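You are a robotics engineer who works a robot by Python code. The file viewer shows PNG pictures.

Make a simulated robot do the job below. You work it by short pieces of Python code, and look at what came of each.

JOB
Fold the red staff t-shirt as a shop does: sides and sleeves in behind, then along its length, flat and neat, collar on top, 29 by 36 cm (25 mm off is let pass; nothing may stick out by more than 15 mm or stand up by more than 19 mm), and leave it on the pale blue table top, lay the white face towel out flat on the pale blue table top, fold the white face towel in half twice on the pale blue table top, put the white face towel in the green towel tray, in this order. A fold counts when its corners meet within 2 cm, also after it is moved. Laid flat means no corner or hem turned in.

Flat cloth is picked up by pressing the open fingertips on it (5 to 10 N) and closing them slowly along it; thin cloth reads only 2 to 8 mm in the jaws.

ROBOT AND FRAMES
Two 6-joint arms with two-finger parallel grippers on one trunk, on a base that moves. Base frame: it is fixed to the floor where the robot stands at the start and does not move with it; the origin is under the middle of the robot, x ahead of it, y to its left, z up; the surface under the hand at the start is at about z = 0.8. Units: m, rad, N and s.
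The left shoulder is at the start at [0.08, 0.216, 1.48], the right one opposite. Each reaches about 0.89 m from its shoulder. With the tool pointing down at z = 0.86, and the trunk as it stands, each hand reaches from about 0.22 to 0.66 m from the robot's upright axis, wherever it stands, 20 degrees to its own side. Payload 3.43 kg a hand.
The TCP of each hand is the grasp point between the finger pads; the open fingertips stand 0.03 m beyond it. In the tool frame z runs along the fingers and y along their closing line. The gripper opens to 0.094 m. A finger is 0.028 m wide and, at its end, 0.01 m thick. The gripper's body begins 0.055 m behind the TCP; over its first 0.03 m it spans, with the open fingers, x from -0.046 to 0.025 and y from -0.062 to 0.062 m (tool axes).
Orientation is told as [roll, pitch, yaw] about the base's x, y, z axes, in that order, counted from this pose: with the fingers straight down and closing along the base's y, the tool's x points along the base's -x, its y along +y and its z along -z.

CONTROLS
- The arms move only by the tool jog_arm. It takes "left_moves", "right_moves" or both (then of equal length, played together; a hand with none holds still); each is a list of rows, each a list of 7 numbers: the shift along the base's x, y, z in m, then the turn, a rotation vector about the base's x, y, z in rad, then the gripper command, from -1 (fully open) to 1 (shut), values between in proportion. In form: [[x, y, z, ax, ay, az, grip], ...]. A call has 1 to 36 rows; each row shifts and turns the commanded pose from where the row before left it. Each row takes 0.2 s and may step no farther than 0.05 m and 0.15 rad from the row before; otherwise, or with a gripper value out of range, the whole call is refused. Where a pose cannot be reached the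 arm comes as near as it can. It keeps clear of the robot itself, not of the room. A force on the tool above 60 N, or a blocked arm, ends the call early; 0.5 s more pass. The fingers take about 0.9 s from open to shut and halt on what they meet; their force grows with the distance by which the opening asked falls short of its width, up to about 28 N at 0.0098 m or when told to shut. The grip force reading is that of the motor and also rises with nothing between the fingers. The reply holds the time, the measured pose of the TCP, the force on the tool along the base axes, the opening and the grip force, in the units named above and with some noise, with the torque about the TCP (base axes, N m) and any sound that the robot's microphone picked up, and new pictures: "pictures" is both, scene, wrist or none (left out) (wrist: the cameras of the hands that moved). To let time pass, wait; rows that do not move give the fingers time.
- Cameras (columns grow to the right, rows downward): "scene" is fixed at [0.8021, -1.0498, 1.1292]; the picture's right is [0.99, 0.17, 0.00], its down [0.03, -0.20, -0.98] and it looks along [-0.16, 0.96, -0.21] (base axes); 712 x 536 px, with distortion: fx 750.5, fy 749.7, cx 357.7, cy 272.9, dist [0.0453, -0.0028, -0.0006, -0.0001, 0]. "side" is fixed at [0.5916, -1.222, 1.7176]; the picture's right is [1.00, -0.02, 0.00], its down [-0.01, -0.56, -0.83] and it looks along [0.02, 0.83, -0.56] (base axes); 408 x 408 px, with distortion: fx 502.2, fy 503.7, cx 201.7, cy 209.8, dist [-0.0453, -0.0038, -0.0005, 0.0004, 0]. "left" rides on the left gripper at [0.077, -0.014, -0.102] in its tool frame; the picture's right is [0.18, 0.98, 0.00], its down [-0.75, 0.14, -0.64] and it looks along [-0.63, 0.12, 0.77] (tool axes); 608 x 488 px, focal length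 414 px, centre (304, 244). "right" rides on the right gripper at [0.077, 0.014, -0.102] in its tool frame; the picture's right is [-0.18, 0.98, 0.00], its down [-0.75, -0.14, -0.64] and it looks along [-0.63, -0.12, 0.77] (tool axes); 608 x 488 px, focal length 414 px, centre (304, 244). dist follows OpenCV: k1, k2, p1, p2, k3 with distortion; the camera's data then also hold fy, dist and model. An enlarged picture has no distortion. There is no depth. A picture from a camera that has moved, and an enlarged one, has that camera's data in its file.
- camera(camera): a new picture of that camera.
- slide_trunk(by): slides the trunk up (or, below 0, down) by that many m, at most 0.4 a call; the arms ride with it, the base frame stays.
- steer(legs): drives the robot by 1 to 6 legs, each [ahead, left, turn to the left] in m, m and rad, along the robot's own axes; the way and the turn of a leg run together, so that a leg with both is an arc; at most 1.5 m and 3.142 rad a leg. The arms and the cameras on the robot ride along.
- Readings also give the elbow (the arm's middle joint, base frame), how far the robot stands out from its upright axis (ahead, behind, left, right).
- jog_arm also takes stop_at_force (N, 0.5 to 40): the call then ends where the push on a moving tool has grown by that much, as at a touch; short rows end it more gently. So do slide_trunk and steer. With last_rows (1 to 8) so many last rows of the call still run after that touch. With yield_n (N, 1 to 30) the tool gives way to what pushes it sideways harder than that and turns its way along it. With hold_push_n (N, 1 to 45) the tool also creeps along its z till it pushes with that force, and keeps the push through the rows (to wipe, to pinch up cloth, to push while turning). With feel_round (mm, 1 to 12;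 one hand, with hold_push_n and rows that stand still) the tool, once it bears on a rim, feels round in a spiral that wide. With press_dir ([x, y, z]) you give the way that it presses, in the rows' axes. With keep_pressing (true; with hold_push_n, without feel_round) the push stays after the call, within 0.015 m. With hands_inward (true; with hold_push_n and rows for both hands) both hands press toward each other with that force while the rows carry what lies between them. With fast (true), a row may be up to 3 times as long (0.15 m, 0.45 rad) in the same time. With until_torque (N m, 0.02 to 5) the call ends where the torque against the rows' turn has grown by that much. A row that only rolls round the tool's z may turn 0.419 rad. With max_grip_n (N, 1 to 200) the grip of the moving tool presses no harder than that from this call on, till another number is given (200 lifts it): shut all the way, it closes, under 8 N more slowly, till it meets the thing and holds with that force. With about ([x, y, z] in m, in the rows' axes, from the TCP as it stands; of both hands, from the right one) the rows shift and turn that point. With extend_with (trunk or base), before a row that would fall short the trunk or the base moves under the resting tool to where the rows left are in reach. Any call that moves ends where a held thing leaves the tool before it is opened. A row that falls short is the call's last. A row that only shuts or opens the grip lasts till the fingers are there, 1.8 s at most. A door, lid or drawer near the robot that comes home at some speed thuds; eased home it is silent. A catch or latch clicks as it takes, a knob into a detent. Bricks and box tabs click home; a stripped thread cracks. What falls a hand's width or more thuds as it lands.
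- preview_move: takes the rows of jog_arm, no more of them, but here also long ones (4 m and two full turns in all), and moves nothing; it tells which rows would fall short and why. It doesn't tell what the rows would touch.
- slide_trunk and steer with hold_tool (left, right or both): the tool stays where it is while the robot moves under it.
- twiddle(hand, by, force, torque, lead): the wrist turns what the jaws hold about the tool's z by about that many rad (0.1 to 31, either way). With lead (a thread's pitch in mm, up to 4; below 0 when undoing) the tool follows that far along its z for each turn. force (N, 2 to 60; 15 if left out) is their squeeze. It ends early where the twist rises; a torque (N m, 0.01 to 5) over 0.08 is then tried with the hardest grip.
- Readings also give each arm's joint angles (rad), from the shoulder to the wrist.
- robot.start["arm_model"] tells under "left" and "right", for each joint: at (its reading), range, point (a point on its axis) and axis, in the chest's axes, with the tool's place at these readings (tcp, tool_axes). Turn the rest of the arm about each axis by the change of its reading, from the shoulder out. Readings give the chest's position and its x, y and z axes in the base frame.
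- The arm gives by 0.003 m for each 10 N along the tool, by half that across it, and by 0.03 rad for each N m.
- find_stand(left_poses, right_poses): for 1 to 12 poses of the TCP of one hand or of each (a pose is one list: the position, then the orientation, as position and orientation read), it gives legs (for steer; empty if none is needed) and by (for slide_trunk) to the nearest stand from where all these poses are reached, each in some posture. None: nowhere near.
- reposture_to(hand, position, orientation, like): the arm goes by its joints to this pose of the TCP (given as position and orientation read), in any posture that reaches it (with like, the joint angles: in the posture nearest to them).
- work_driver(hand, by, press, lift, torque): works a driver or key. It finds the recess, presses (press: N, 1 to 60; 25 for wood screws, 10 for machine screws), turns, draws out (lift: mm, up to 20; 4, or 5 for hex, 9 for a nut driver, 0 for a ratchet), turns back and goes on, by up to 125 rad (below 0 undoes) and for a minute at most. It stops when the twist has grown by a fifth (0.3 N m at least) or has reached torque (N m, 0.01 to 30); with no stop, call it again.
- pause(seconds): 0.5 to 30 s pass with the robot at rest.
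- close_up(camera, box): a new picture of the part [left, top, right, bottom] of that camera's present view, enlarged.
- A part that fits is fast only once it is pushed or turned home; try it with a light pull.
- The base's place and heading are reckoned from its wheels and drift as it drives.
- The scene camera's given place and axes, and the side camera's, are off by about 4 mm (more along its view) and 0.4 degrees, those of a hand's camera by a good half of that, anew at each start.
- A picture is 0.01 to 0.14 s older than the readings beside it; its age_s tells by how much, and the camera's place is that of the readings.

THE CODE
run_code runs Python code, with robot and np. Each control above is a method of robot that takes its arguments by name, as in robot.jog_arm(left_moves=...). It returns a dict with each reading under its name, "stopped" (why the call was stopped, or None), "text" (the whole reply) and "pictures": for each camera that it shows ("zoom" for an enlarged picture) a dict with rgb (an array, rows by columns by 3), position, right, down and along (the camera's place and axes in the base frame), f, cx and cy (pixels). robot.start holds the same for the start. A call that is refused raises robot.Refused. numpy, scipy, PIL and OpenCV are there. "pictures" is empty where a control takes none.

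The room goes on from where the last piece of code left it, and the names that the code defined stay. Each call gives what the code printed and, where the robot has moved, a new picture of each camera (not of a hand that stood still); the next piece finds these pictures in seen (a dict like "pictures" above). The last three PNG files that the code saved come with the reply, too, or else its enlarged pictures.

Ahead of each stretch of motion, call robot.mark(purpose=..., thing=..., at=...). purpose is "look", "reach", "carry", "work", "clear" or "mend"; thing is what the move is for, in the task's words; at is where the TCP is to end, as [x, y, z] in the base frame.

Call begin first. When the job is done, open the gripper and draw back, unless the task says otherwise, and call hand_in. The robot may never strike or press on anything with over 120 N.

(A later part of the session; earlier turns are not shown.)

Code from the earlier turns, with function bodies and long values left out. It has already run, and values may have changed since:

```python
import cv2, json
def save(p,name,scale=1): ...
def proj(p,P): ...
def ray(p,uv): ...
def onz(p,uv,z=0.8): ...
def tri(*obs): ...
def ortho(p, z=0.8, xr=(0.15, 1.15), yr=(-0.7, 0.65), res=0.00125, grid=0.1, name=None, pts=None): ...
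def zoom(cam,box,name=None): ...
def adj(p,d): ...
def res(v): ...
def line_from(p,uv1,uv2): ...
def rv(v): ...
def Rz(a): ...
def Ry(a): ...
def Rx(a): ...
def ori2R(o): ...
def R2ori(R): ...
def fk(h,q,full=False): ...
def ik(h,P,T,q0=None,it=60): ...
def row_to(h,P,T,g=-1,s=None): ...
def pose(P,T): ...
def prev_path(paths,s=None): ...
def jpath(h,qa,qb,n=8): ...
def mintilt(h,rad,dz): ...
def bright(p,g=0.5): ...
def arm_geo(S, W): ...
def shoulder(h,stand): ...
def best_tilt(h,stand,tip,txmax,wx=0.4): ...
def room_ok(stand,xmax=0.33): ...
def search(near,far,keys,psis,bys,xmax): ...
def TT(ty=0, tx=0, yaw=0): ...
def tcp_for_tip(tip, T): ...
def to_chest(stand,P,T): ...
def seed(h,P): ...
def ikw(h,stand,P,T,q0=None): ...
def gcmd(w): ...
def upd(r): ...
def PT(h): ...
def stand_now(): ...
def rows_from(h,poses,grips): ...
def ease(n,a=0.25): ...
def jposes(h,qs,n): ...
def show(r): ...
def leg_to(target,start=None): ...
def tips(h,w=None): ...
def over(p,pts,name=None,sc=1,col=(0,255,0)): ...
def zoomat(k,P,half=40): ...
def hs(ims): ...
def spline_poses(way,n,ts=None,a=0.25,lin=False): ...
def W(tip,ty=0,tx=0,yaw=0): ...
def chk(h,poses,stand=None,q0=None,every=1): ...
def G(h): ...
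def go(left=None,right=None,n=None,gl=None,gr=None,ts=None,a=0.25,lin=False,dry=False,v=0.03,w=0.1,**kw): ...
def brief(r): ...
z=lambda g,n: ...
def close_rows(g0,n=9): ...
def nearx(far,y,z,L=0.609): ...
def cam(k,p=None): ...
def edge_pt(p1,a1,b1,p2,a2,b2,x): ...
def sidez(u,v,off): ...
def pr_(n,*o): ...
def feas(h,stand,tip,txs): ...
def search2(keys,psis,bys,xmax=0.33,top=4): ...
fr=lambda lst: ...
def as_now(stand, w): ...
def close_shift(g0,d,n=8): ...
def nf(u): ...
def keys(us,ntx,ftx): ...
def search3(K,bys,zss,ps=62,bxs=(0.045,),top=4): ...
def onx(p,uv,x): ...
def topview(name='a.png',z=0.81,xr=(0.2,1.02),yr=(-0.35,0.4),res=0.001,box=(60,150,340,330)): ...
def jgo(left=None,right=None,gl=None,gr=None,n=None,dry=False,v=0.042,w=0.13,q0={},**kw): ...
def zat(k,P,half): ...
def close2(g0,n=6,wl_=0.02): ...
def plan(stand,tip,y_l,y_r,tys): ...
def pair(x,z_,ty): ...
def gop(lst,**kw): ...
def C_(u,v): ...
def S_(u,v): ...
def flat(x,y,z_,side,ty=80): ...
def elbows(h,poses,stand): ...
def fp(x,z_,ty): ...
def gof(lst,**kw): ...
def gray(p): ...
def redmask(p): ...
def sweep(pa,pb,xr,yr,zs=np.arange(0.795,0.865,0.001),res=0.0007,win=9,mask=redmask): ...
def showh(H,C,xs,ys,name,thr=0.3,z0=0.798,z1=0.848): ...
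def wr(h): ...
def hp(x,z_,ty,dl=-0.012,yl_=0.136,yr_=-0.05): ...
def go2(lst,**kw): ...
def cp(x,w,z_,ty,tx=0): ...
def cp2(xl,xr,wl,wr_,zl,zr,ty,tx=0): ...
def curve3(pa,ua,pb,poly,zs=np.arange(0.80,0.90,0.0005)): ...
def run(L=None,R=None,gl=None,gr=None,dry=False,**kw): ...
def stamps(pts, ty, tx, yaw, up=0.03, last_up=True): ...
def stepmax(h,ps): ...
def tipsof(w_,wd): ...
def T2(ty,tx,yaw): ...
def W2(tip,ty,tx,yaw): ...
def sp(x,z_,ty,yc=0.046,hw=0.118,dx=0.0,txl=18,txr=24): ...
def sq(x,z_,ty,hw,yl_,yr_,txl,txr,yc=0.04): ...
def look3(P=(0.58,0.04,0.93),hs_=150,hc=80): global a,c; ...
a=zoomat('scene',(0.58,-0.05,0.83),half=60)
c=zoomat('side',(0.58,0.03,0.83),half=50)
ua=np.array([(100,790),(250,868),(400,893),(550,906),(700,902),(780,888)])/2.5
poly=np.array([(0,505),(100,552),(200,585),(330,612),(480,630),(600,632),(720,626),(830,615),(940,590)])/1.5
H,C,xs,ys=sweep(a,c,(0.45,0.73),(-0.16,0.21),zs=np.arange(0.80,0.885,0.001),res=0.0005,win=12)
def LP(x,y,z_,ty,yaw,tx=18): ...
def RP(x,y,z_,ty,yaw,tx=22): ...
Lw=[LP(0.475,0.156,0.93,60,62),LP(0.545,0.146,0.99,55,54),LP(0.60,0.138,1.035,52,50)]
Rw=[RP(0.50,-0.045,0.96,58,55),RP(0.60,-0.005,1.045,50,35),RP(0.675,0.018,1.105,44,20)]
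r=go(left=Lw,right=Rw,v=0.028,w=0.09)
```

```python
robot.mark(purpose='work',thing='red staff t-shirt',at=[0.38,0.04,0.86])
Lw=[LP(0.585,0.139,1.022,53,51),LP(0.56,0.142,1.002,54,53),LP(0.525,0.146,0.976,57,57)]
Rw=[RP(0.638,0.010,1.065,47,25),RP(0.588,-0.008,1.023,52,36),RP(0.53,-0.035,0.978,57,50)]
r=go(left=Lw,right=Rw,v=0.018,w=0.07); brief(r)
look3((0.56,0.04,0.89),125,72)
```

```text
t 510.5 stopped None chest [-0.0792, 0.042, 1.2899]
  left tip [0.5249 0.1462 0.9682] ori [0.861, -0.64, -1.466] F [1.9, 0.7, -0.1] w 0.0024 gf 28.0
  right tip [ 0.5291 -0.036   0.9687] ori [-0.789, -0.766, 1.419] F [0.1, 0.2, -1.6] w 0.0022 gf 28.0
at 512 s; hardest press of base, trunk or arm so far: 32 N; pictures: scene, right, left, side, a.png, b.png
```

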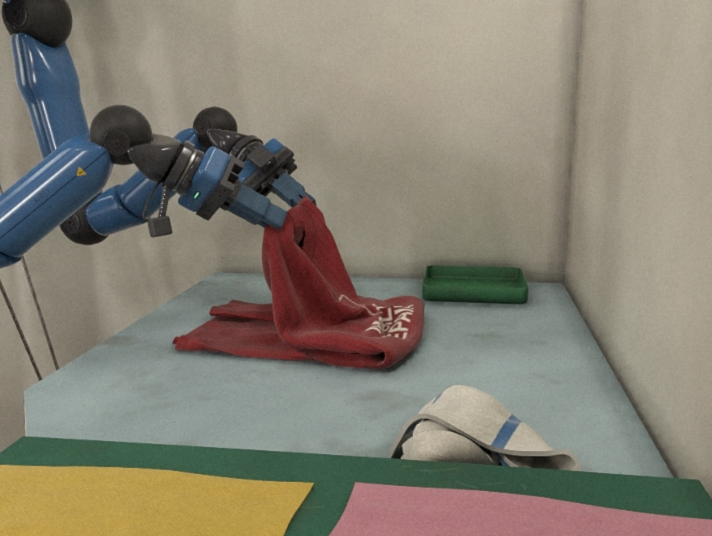

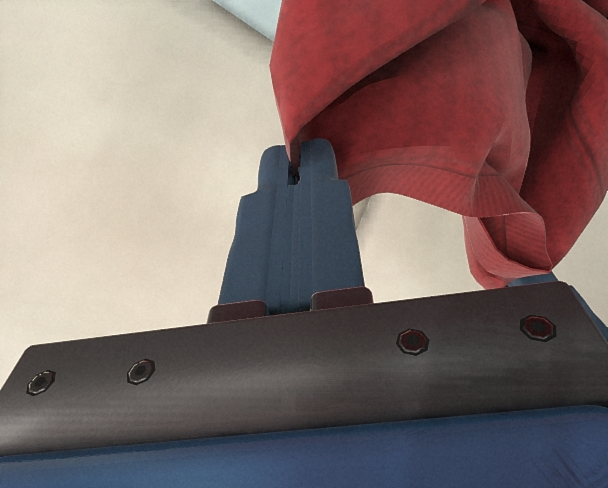

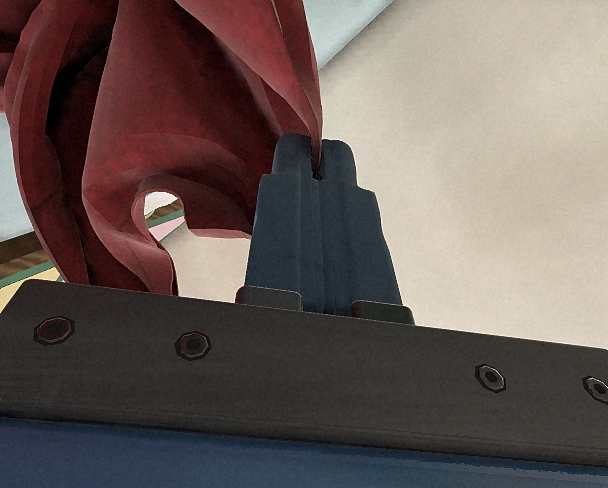

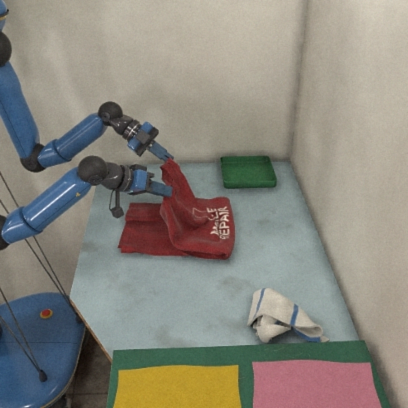

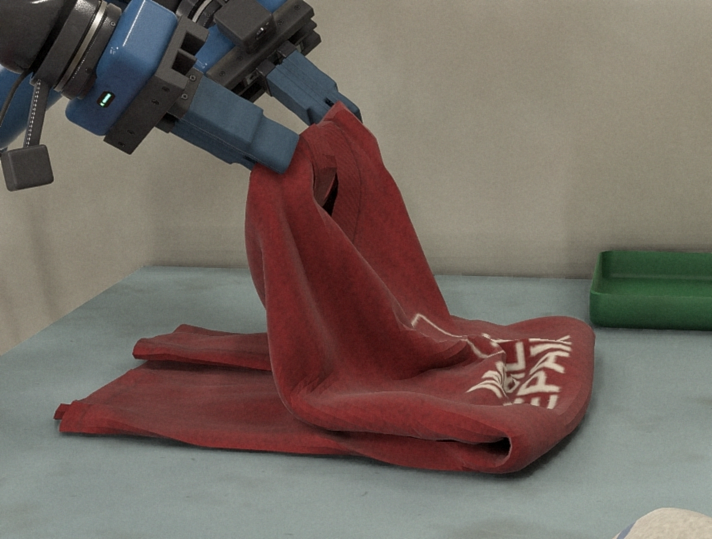

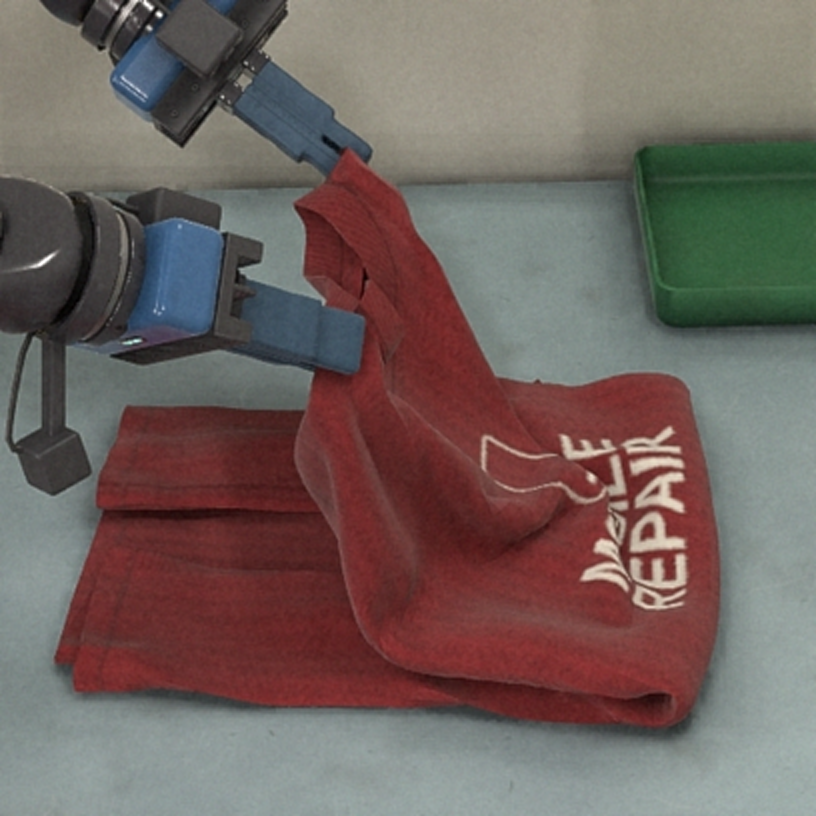

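```python
Lw=[LP(0.485,0.149,0.948,60,61),LP(0.445,0.153,0.917,63,65),LP(0.415,0.155,0.885,65,68)]
Rw=[RP(0.486,-0.058,0.95,60,60),RP(0.445,-0.072,0.918,63,68,23),RP(0.415,-0.078,0.885,65,72,24)]
r=go(left=Lw,right=Rw,v=0.015,w=0.06); brief(r)
look3((0.54,0.04,0.85),110,65)
p=topview('c.png',z=0.815,xr=(0.28,0.8),yr=(-0.2,0.28),res=0.0007,box=(95,170,275,290))
```

```text
t 514.7 stopped None chest [-0.0792, 0.0421, 1.2899]
  left tip [0.4151 0.155  0.879 ] ori [1.103, -0.478, -1.688] F [2.7, -0.3, -2.1] w 0.0024 gf 27.8
  right tip [ 0.4156 -0.0775  0.8791] ori [-1.127, -0.459, 1.82] F [1.8, 1.7, -1.3] w 0.0022 gf 27.6
at 516 s; hardest press of base, trunk or arm so far: 32 N; pictures: scene, right, left, side, a.png, b.png, c.png
```

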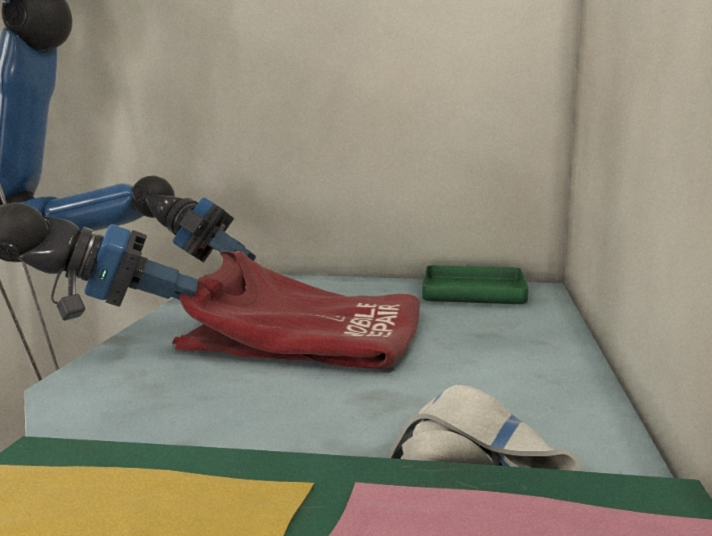

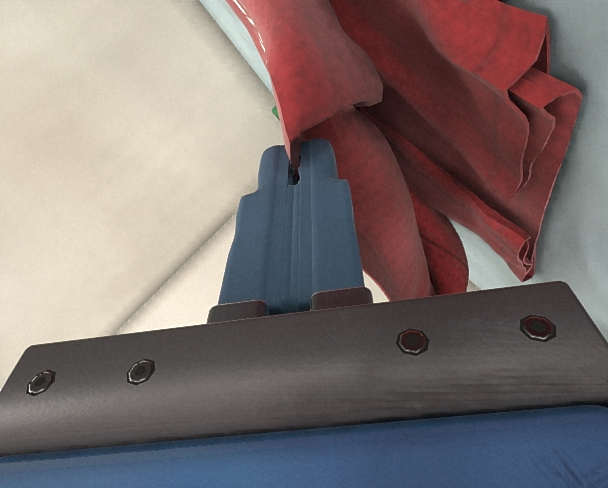

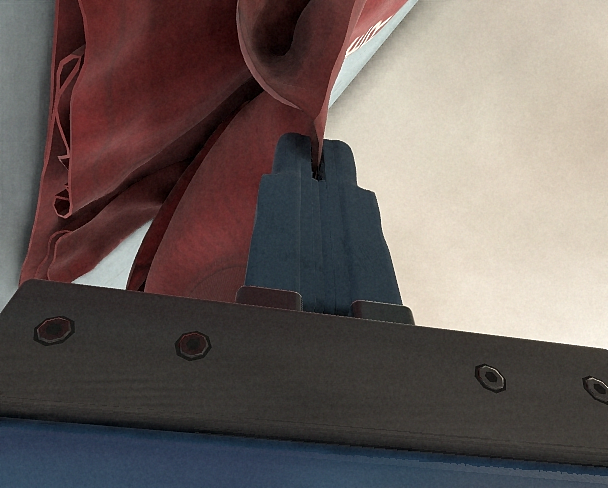

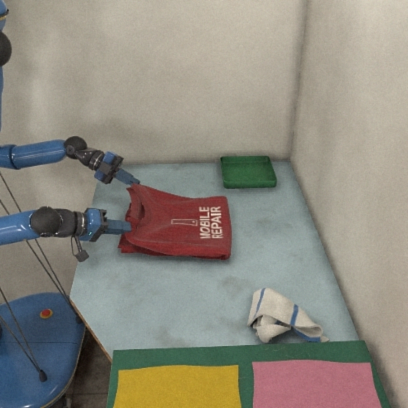

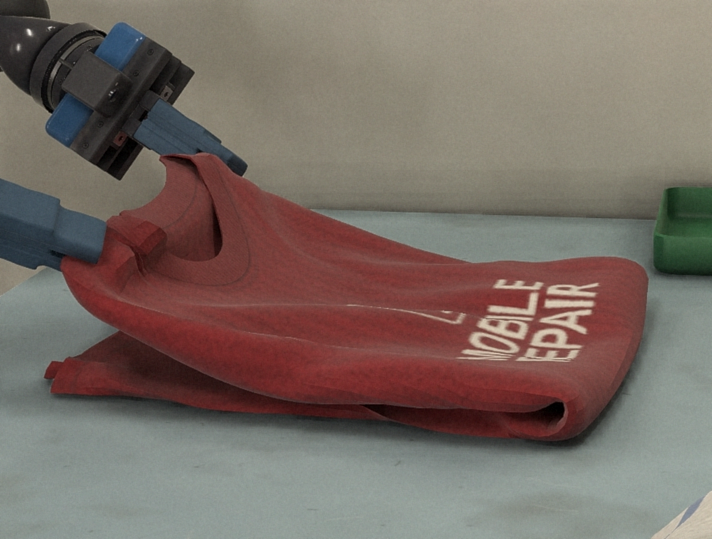

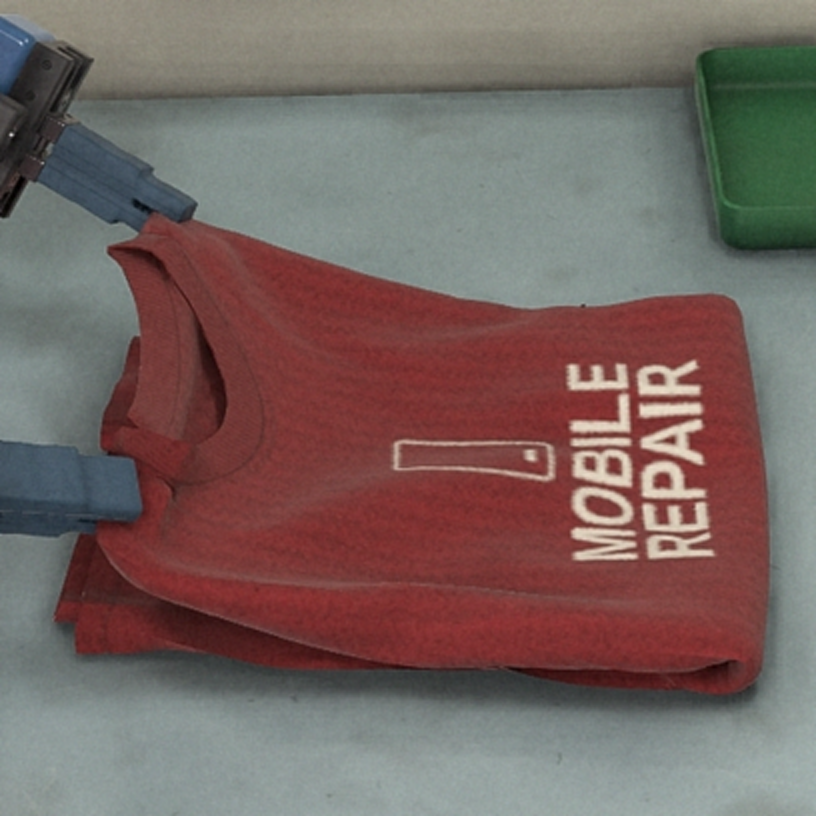

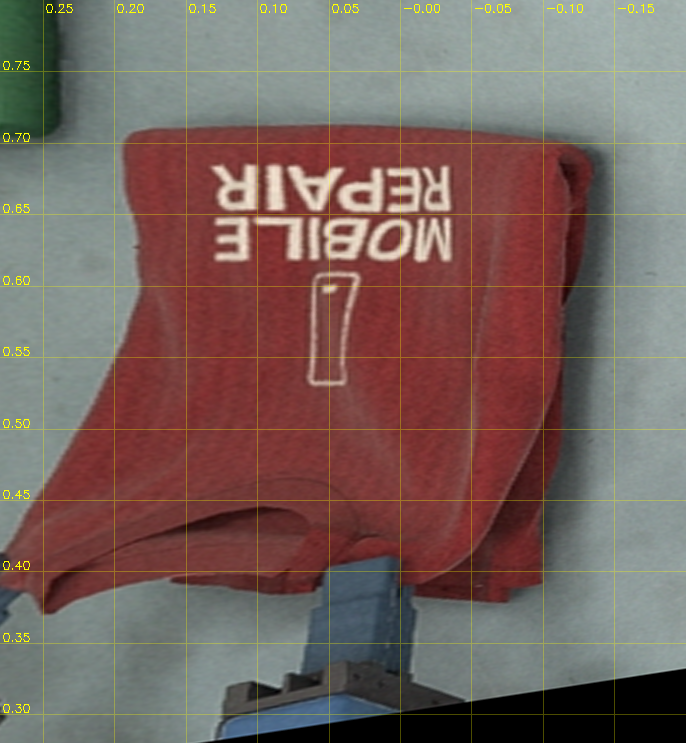

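```python
Lw=[LP(0.397,0.156,0.880,66,74),LP(0.388,0.157,0.862,68,80),LP(0.386,0.157,0.845,69,82)]
Rw=[RP(0.394,-0.079,0.880,66,77,24),RP(0.385,-0.080,0.862,68,82,24),RP(0.383,-0.080,0.845,69,84,24)]
r=go(left=Lw,right=Rw,v=0.009,w=0.05); brief(r)
look3((0.53,0.04,0.83),105,62)
p=topview('c.png',z=0.82,xr=(0.28,0.8),yr=(-0.2,0.28),res=0.0007,box=(95,170,275,290))
```

```text
t 518.8 stopped None chest [-0.0792, 0.0421, 1.2899]
  left tip [0.3863 0.1568 0.8416] ori [1.211, -0.243, -1.817] F [0.6, -0.3, -0.6] w 0.0024 gf 28.2
  right tip [ 0.3826 -0.0797  0.8418] ori [-1.222, -0.246, 1.925] F [0.4, -0.7, -0.6] w 0.0022 gf 27.7
at 520 s; hardest press of base, trunk or arm so far: 32 N; pictures: scene, right, left, side, a.png, b.png, c.png
```

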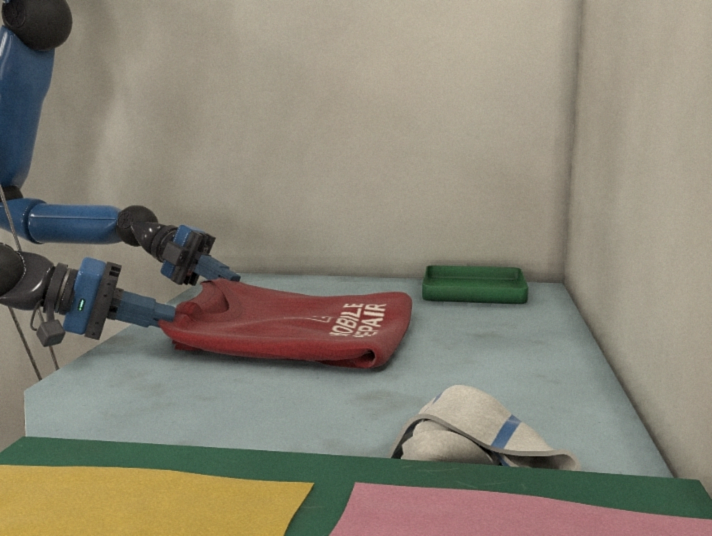

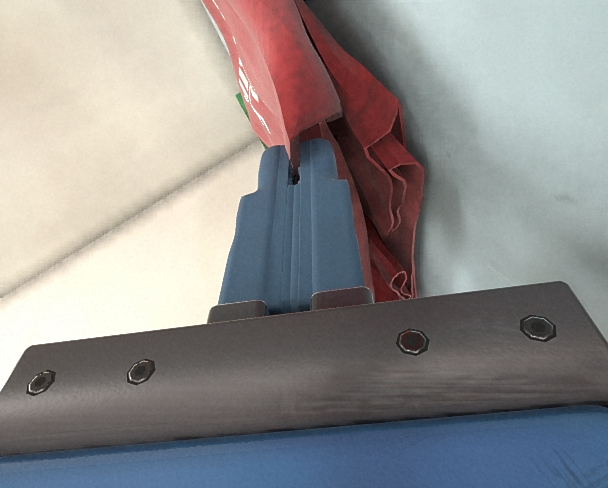

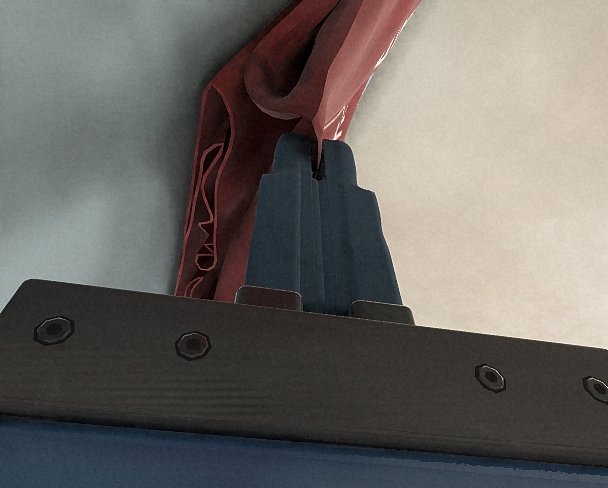

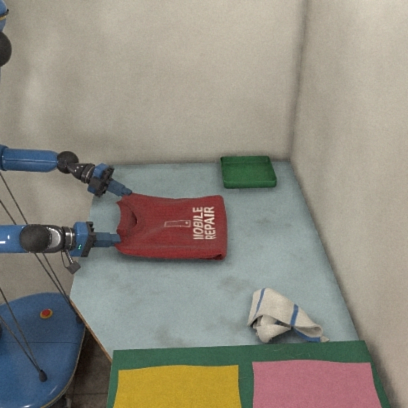

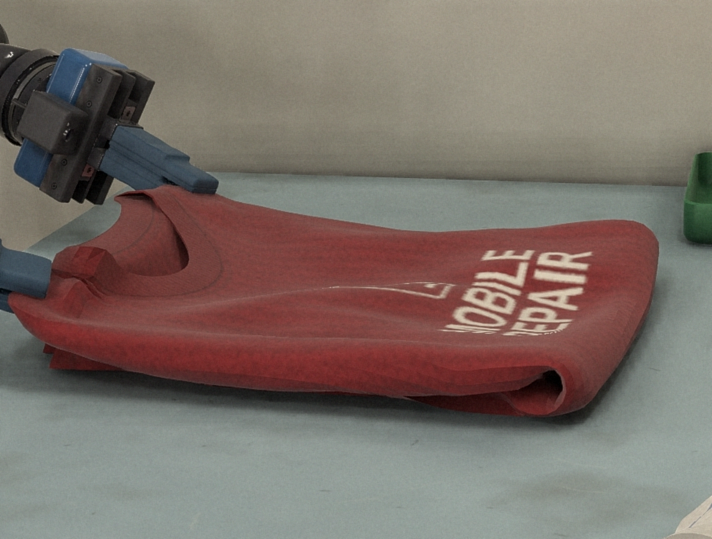

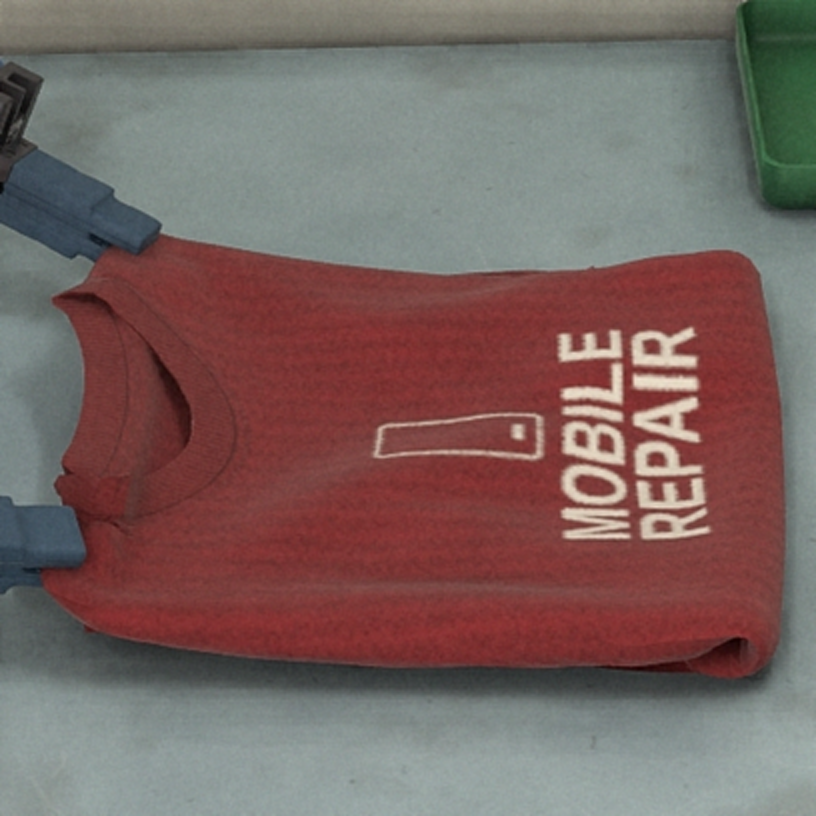

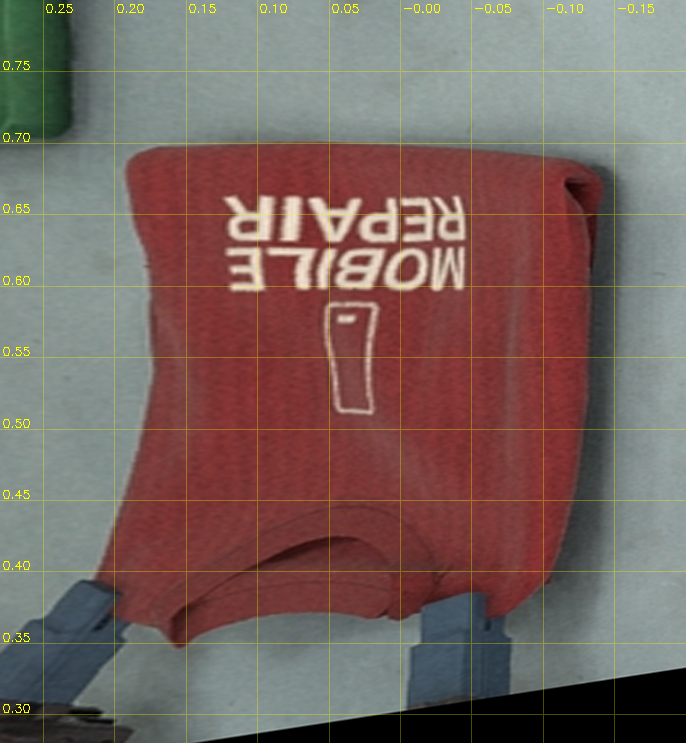

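```python
a=zoomat('scene',(0.53,-0.05,0.82),half=100); save(a,'a.png',2)
c=zoomat('side',(0.53,0.03,0.82),half=62); save(c,'b.png',3)
H,C,xs,ys=sweep(a,c,(0.34,0.73),(-0.16,0.21),zs=np.arange(0.80,0.875,0.001),res=0.0005,win=12); showh(H,C,xs,ys,'c.png',z1=0.858)
```

```text
at 520 s; hardest press of base, trunk or arm so far: 32 N; pictures: a.png, b.png, c.png
```

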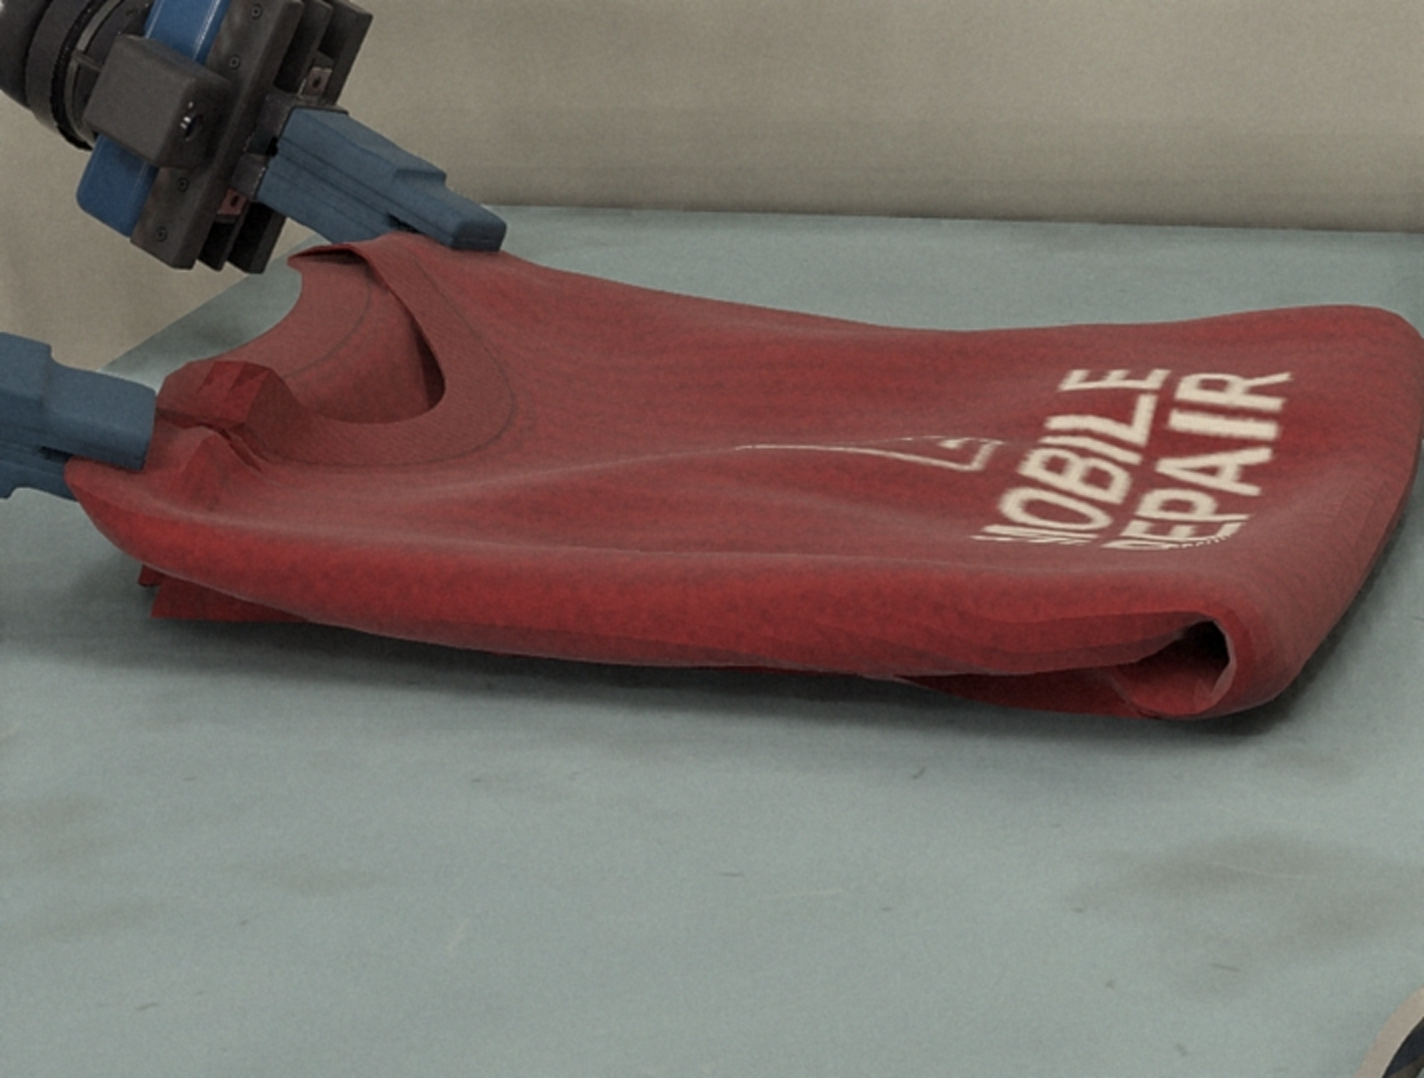

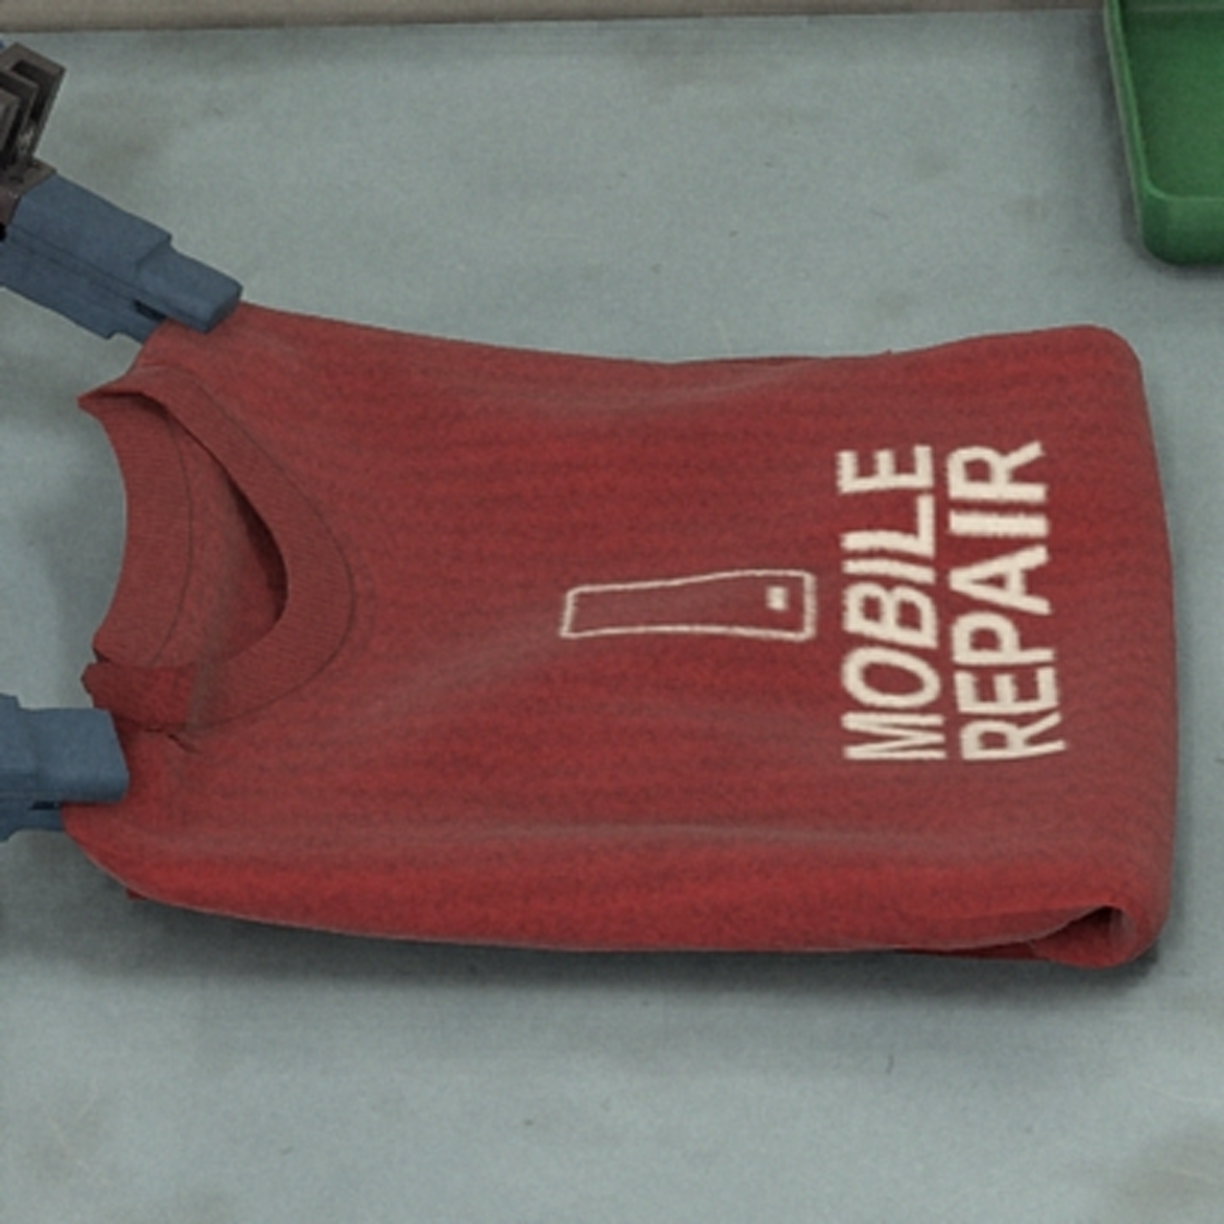

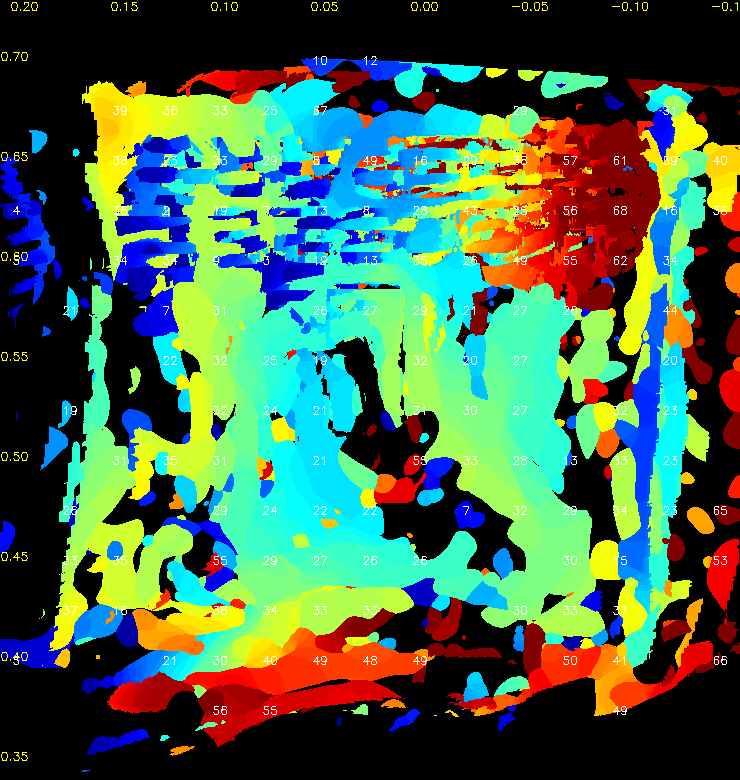

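```python
def body_low(P,T):
    pts=[P+T@np.array([x,y,z_]) for x in (-0.046,0.025) for y in (-0.062,0.062) for z_ in (-0.055,-0.085)]
    return min(pts,key=lambda q:q[2]).round(3)
L1=LP(0.385,0.160,0.833,63,85); R1=RP(0.381,-0.077,0.833,63,86,24)
print(body_low(*L1),body_low(*R1))
def sh(p,d): return (p[0]+np.array(d,float),p[1])
g=gcmd(0.016)
Ls=spline_poses([PT('left'),L1],4); Rs=spline_poses([PT('right'),R1],4)
gs=[1.0]*4+[g]*3
Ls+= [L1]*3; Rs+=[R1]*3
for d in [(-0.006,0.002,0.0),(-0.016,0.005,0.001),(-0.03,0.008,0.003),(-0.045,0.011,0.012),(-0.055,0.012,0.028)]:
    Ls.append(sh(L1,d)); Rs.append(sh(R1,(d[0],-d[1],d[2]))); gs.append(g)
robot.mark(purpose='clear',thing='red staff t-shirt',at=[0.31,0.04,0.87])
r=run(Ls,Rs,gs,gs); brief(r)
look3((0.53,0.04,0.83),105,62)
p=topview('c.png',z=0.82,xr=(0.28,0.8),yr=(-0.2,0.28),res=0.0007,box=(95,170,275,290))
```

```text
[0.289 0.205 0.81 ] [ 0.29  -0.13   0.808]
t 522.9 stopped None chest [-0.0789, 0.042, 1.2899]
  left tip [0.3302 0.1724 0.8579] ori [1.113, -0.216, -1.812] F [0.2, 1.5, -2.1] w 0.0154 gf 0.2
  right tip [ 0.3264 -0.089   0.8579] ori [-1.131, -0.251, 1.922] F [0.4, 1.6, -4.7] w 0.0162 gf 0.0
at 523 s; hardest press of base, trunk or arm so far: 32 N; pictures: scene, right, left, side, a.png, b.png, c.png
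```

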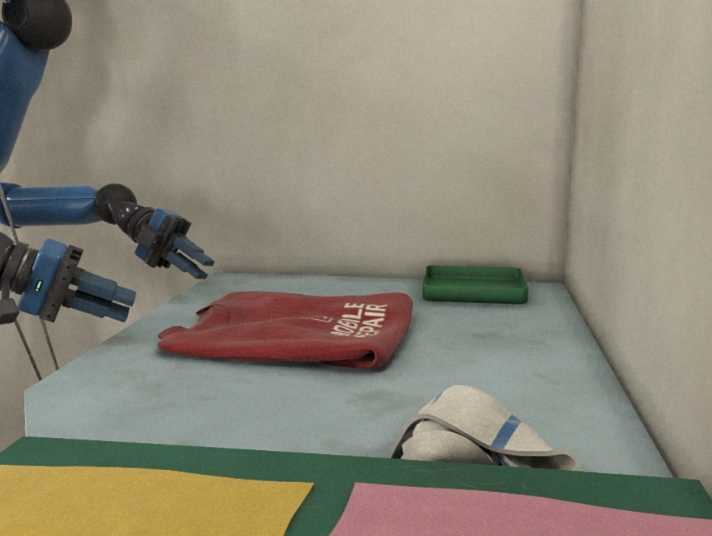

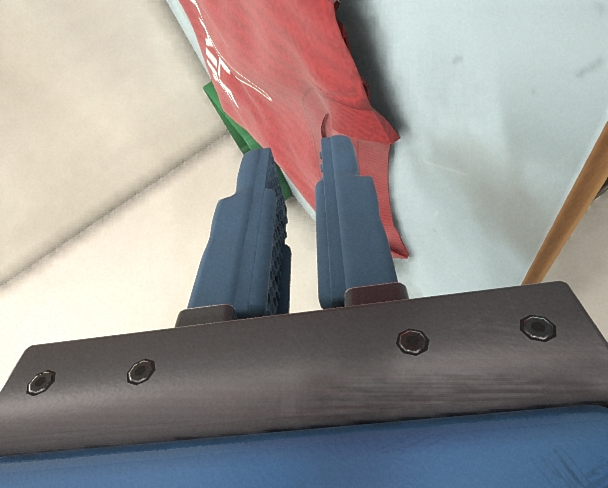

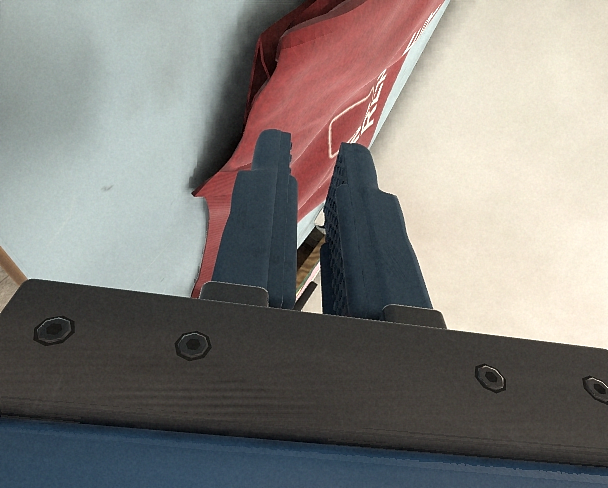

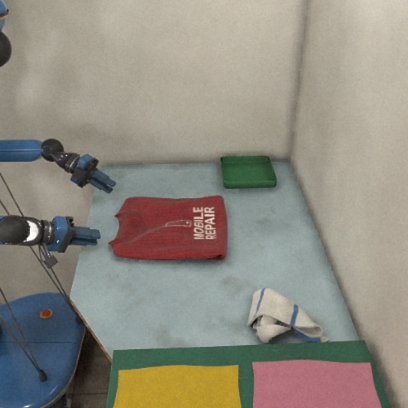

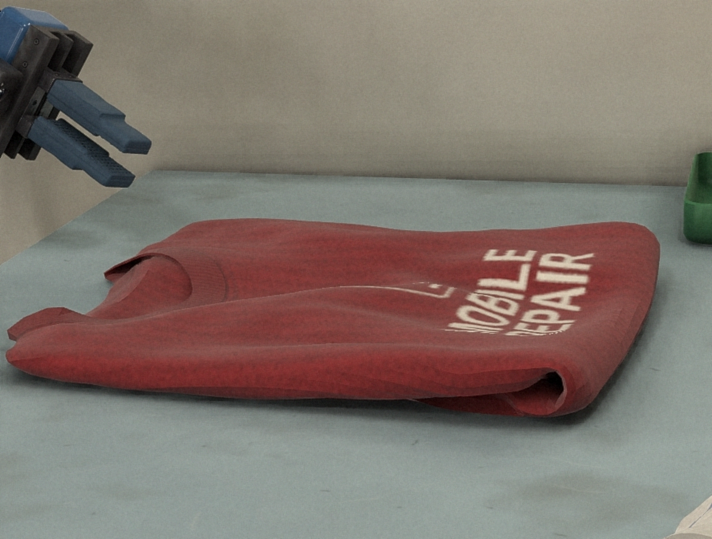

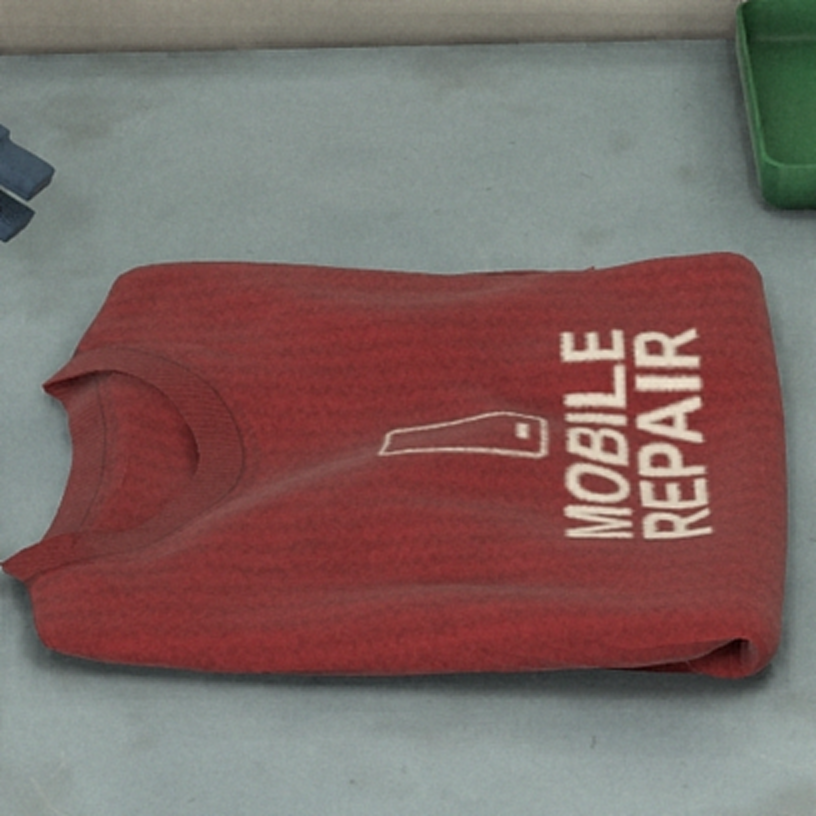

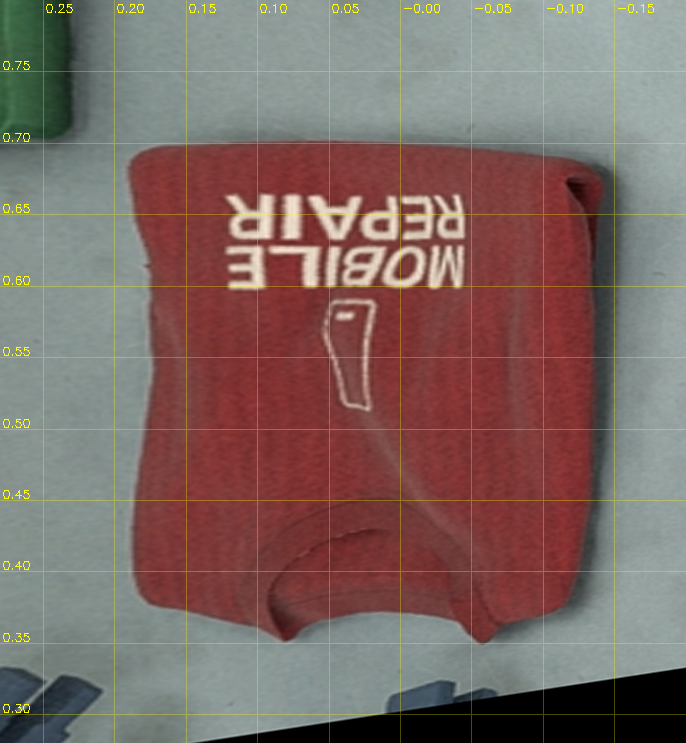

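```python
names=[k for k,v in globals().items() if isinstance(v,dict) and not k.startswith('_') and (('rgb' in v) or any(isinstance(x,dict) and 'rgb' in x for x in v.values()))]
th=[]
for k in names:
    v=globals()[k]
    items=[(k,v)] if 'rgb' in v else [(k+'.'+kk,x) for kk,x in v.items() if isinstance(x,dict) and 'rgb' in x]
    for nm,x in items:
        im=cv2.resize(np.asarray(x['rgb']).astype(np.uint8),(190,150)); cv2.putText(im,nm,(2,14),0,0.5,(255,255,0),1); th.append(im)
print(len(th))
while len(th)%8: th.append(np.zeros_like(th[0]))
M=np.vstack([np.hstack(th[i:i+8]) for i in range(0,len(th),8)]); save(M,'a.png')
```

```text
106
at 523 s; hardest press of base, trunk or arm so far: 32 N; pictures: none, as the robot has not moved
```

View a.png

```text
The path a.png is not an absolute path, it should start with `/`. Maybe you meant /a.png?
```

```python
h=M.shape[0]//2
save(M[:h],'s1.png'); save(M[h:],'s2.png'); print(M.shape)
```

```text
(2100, 1520, 3)
at 523 s; hardest press of base, trunk or arm so far: 32 N; pictures: s1.png, s2.png
```

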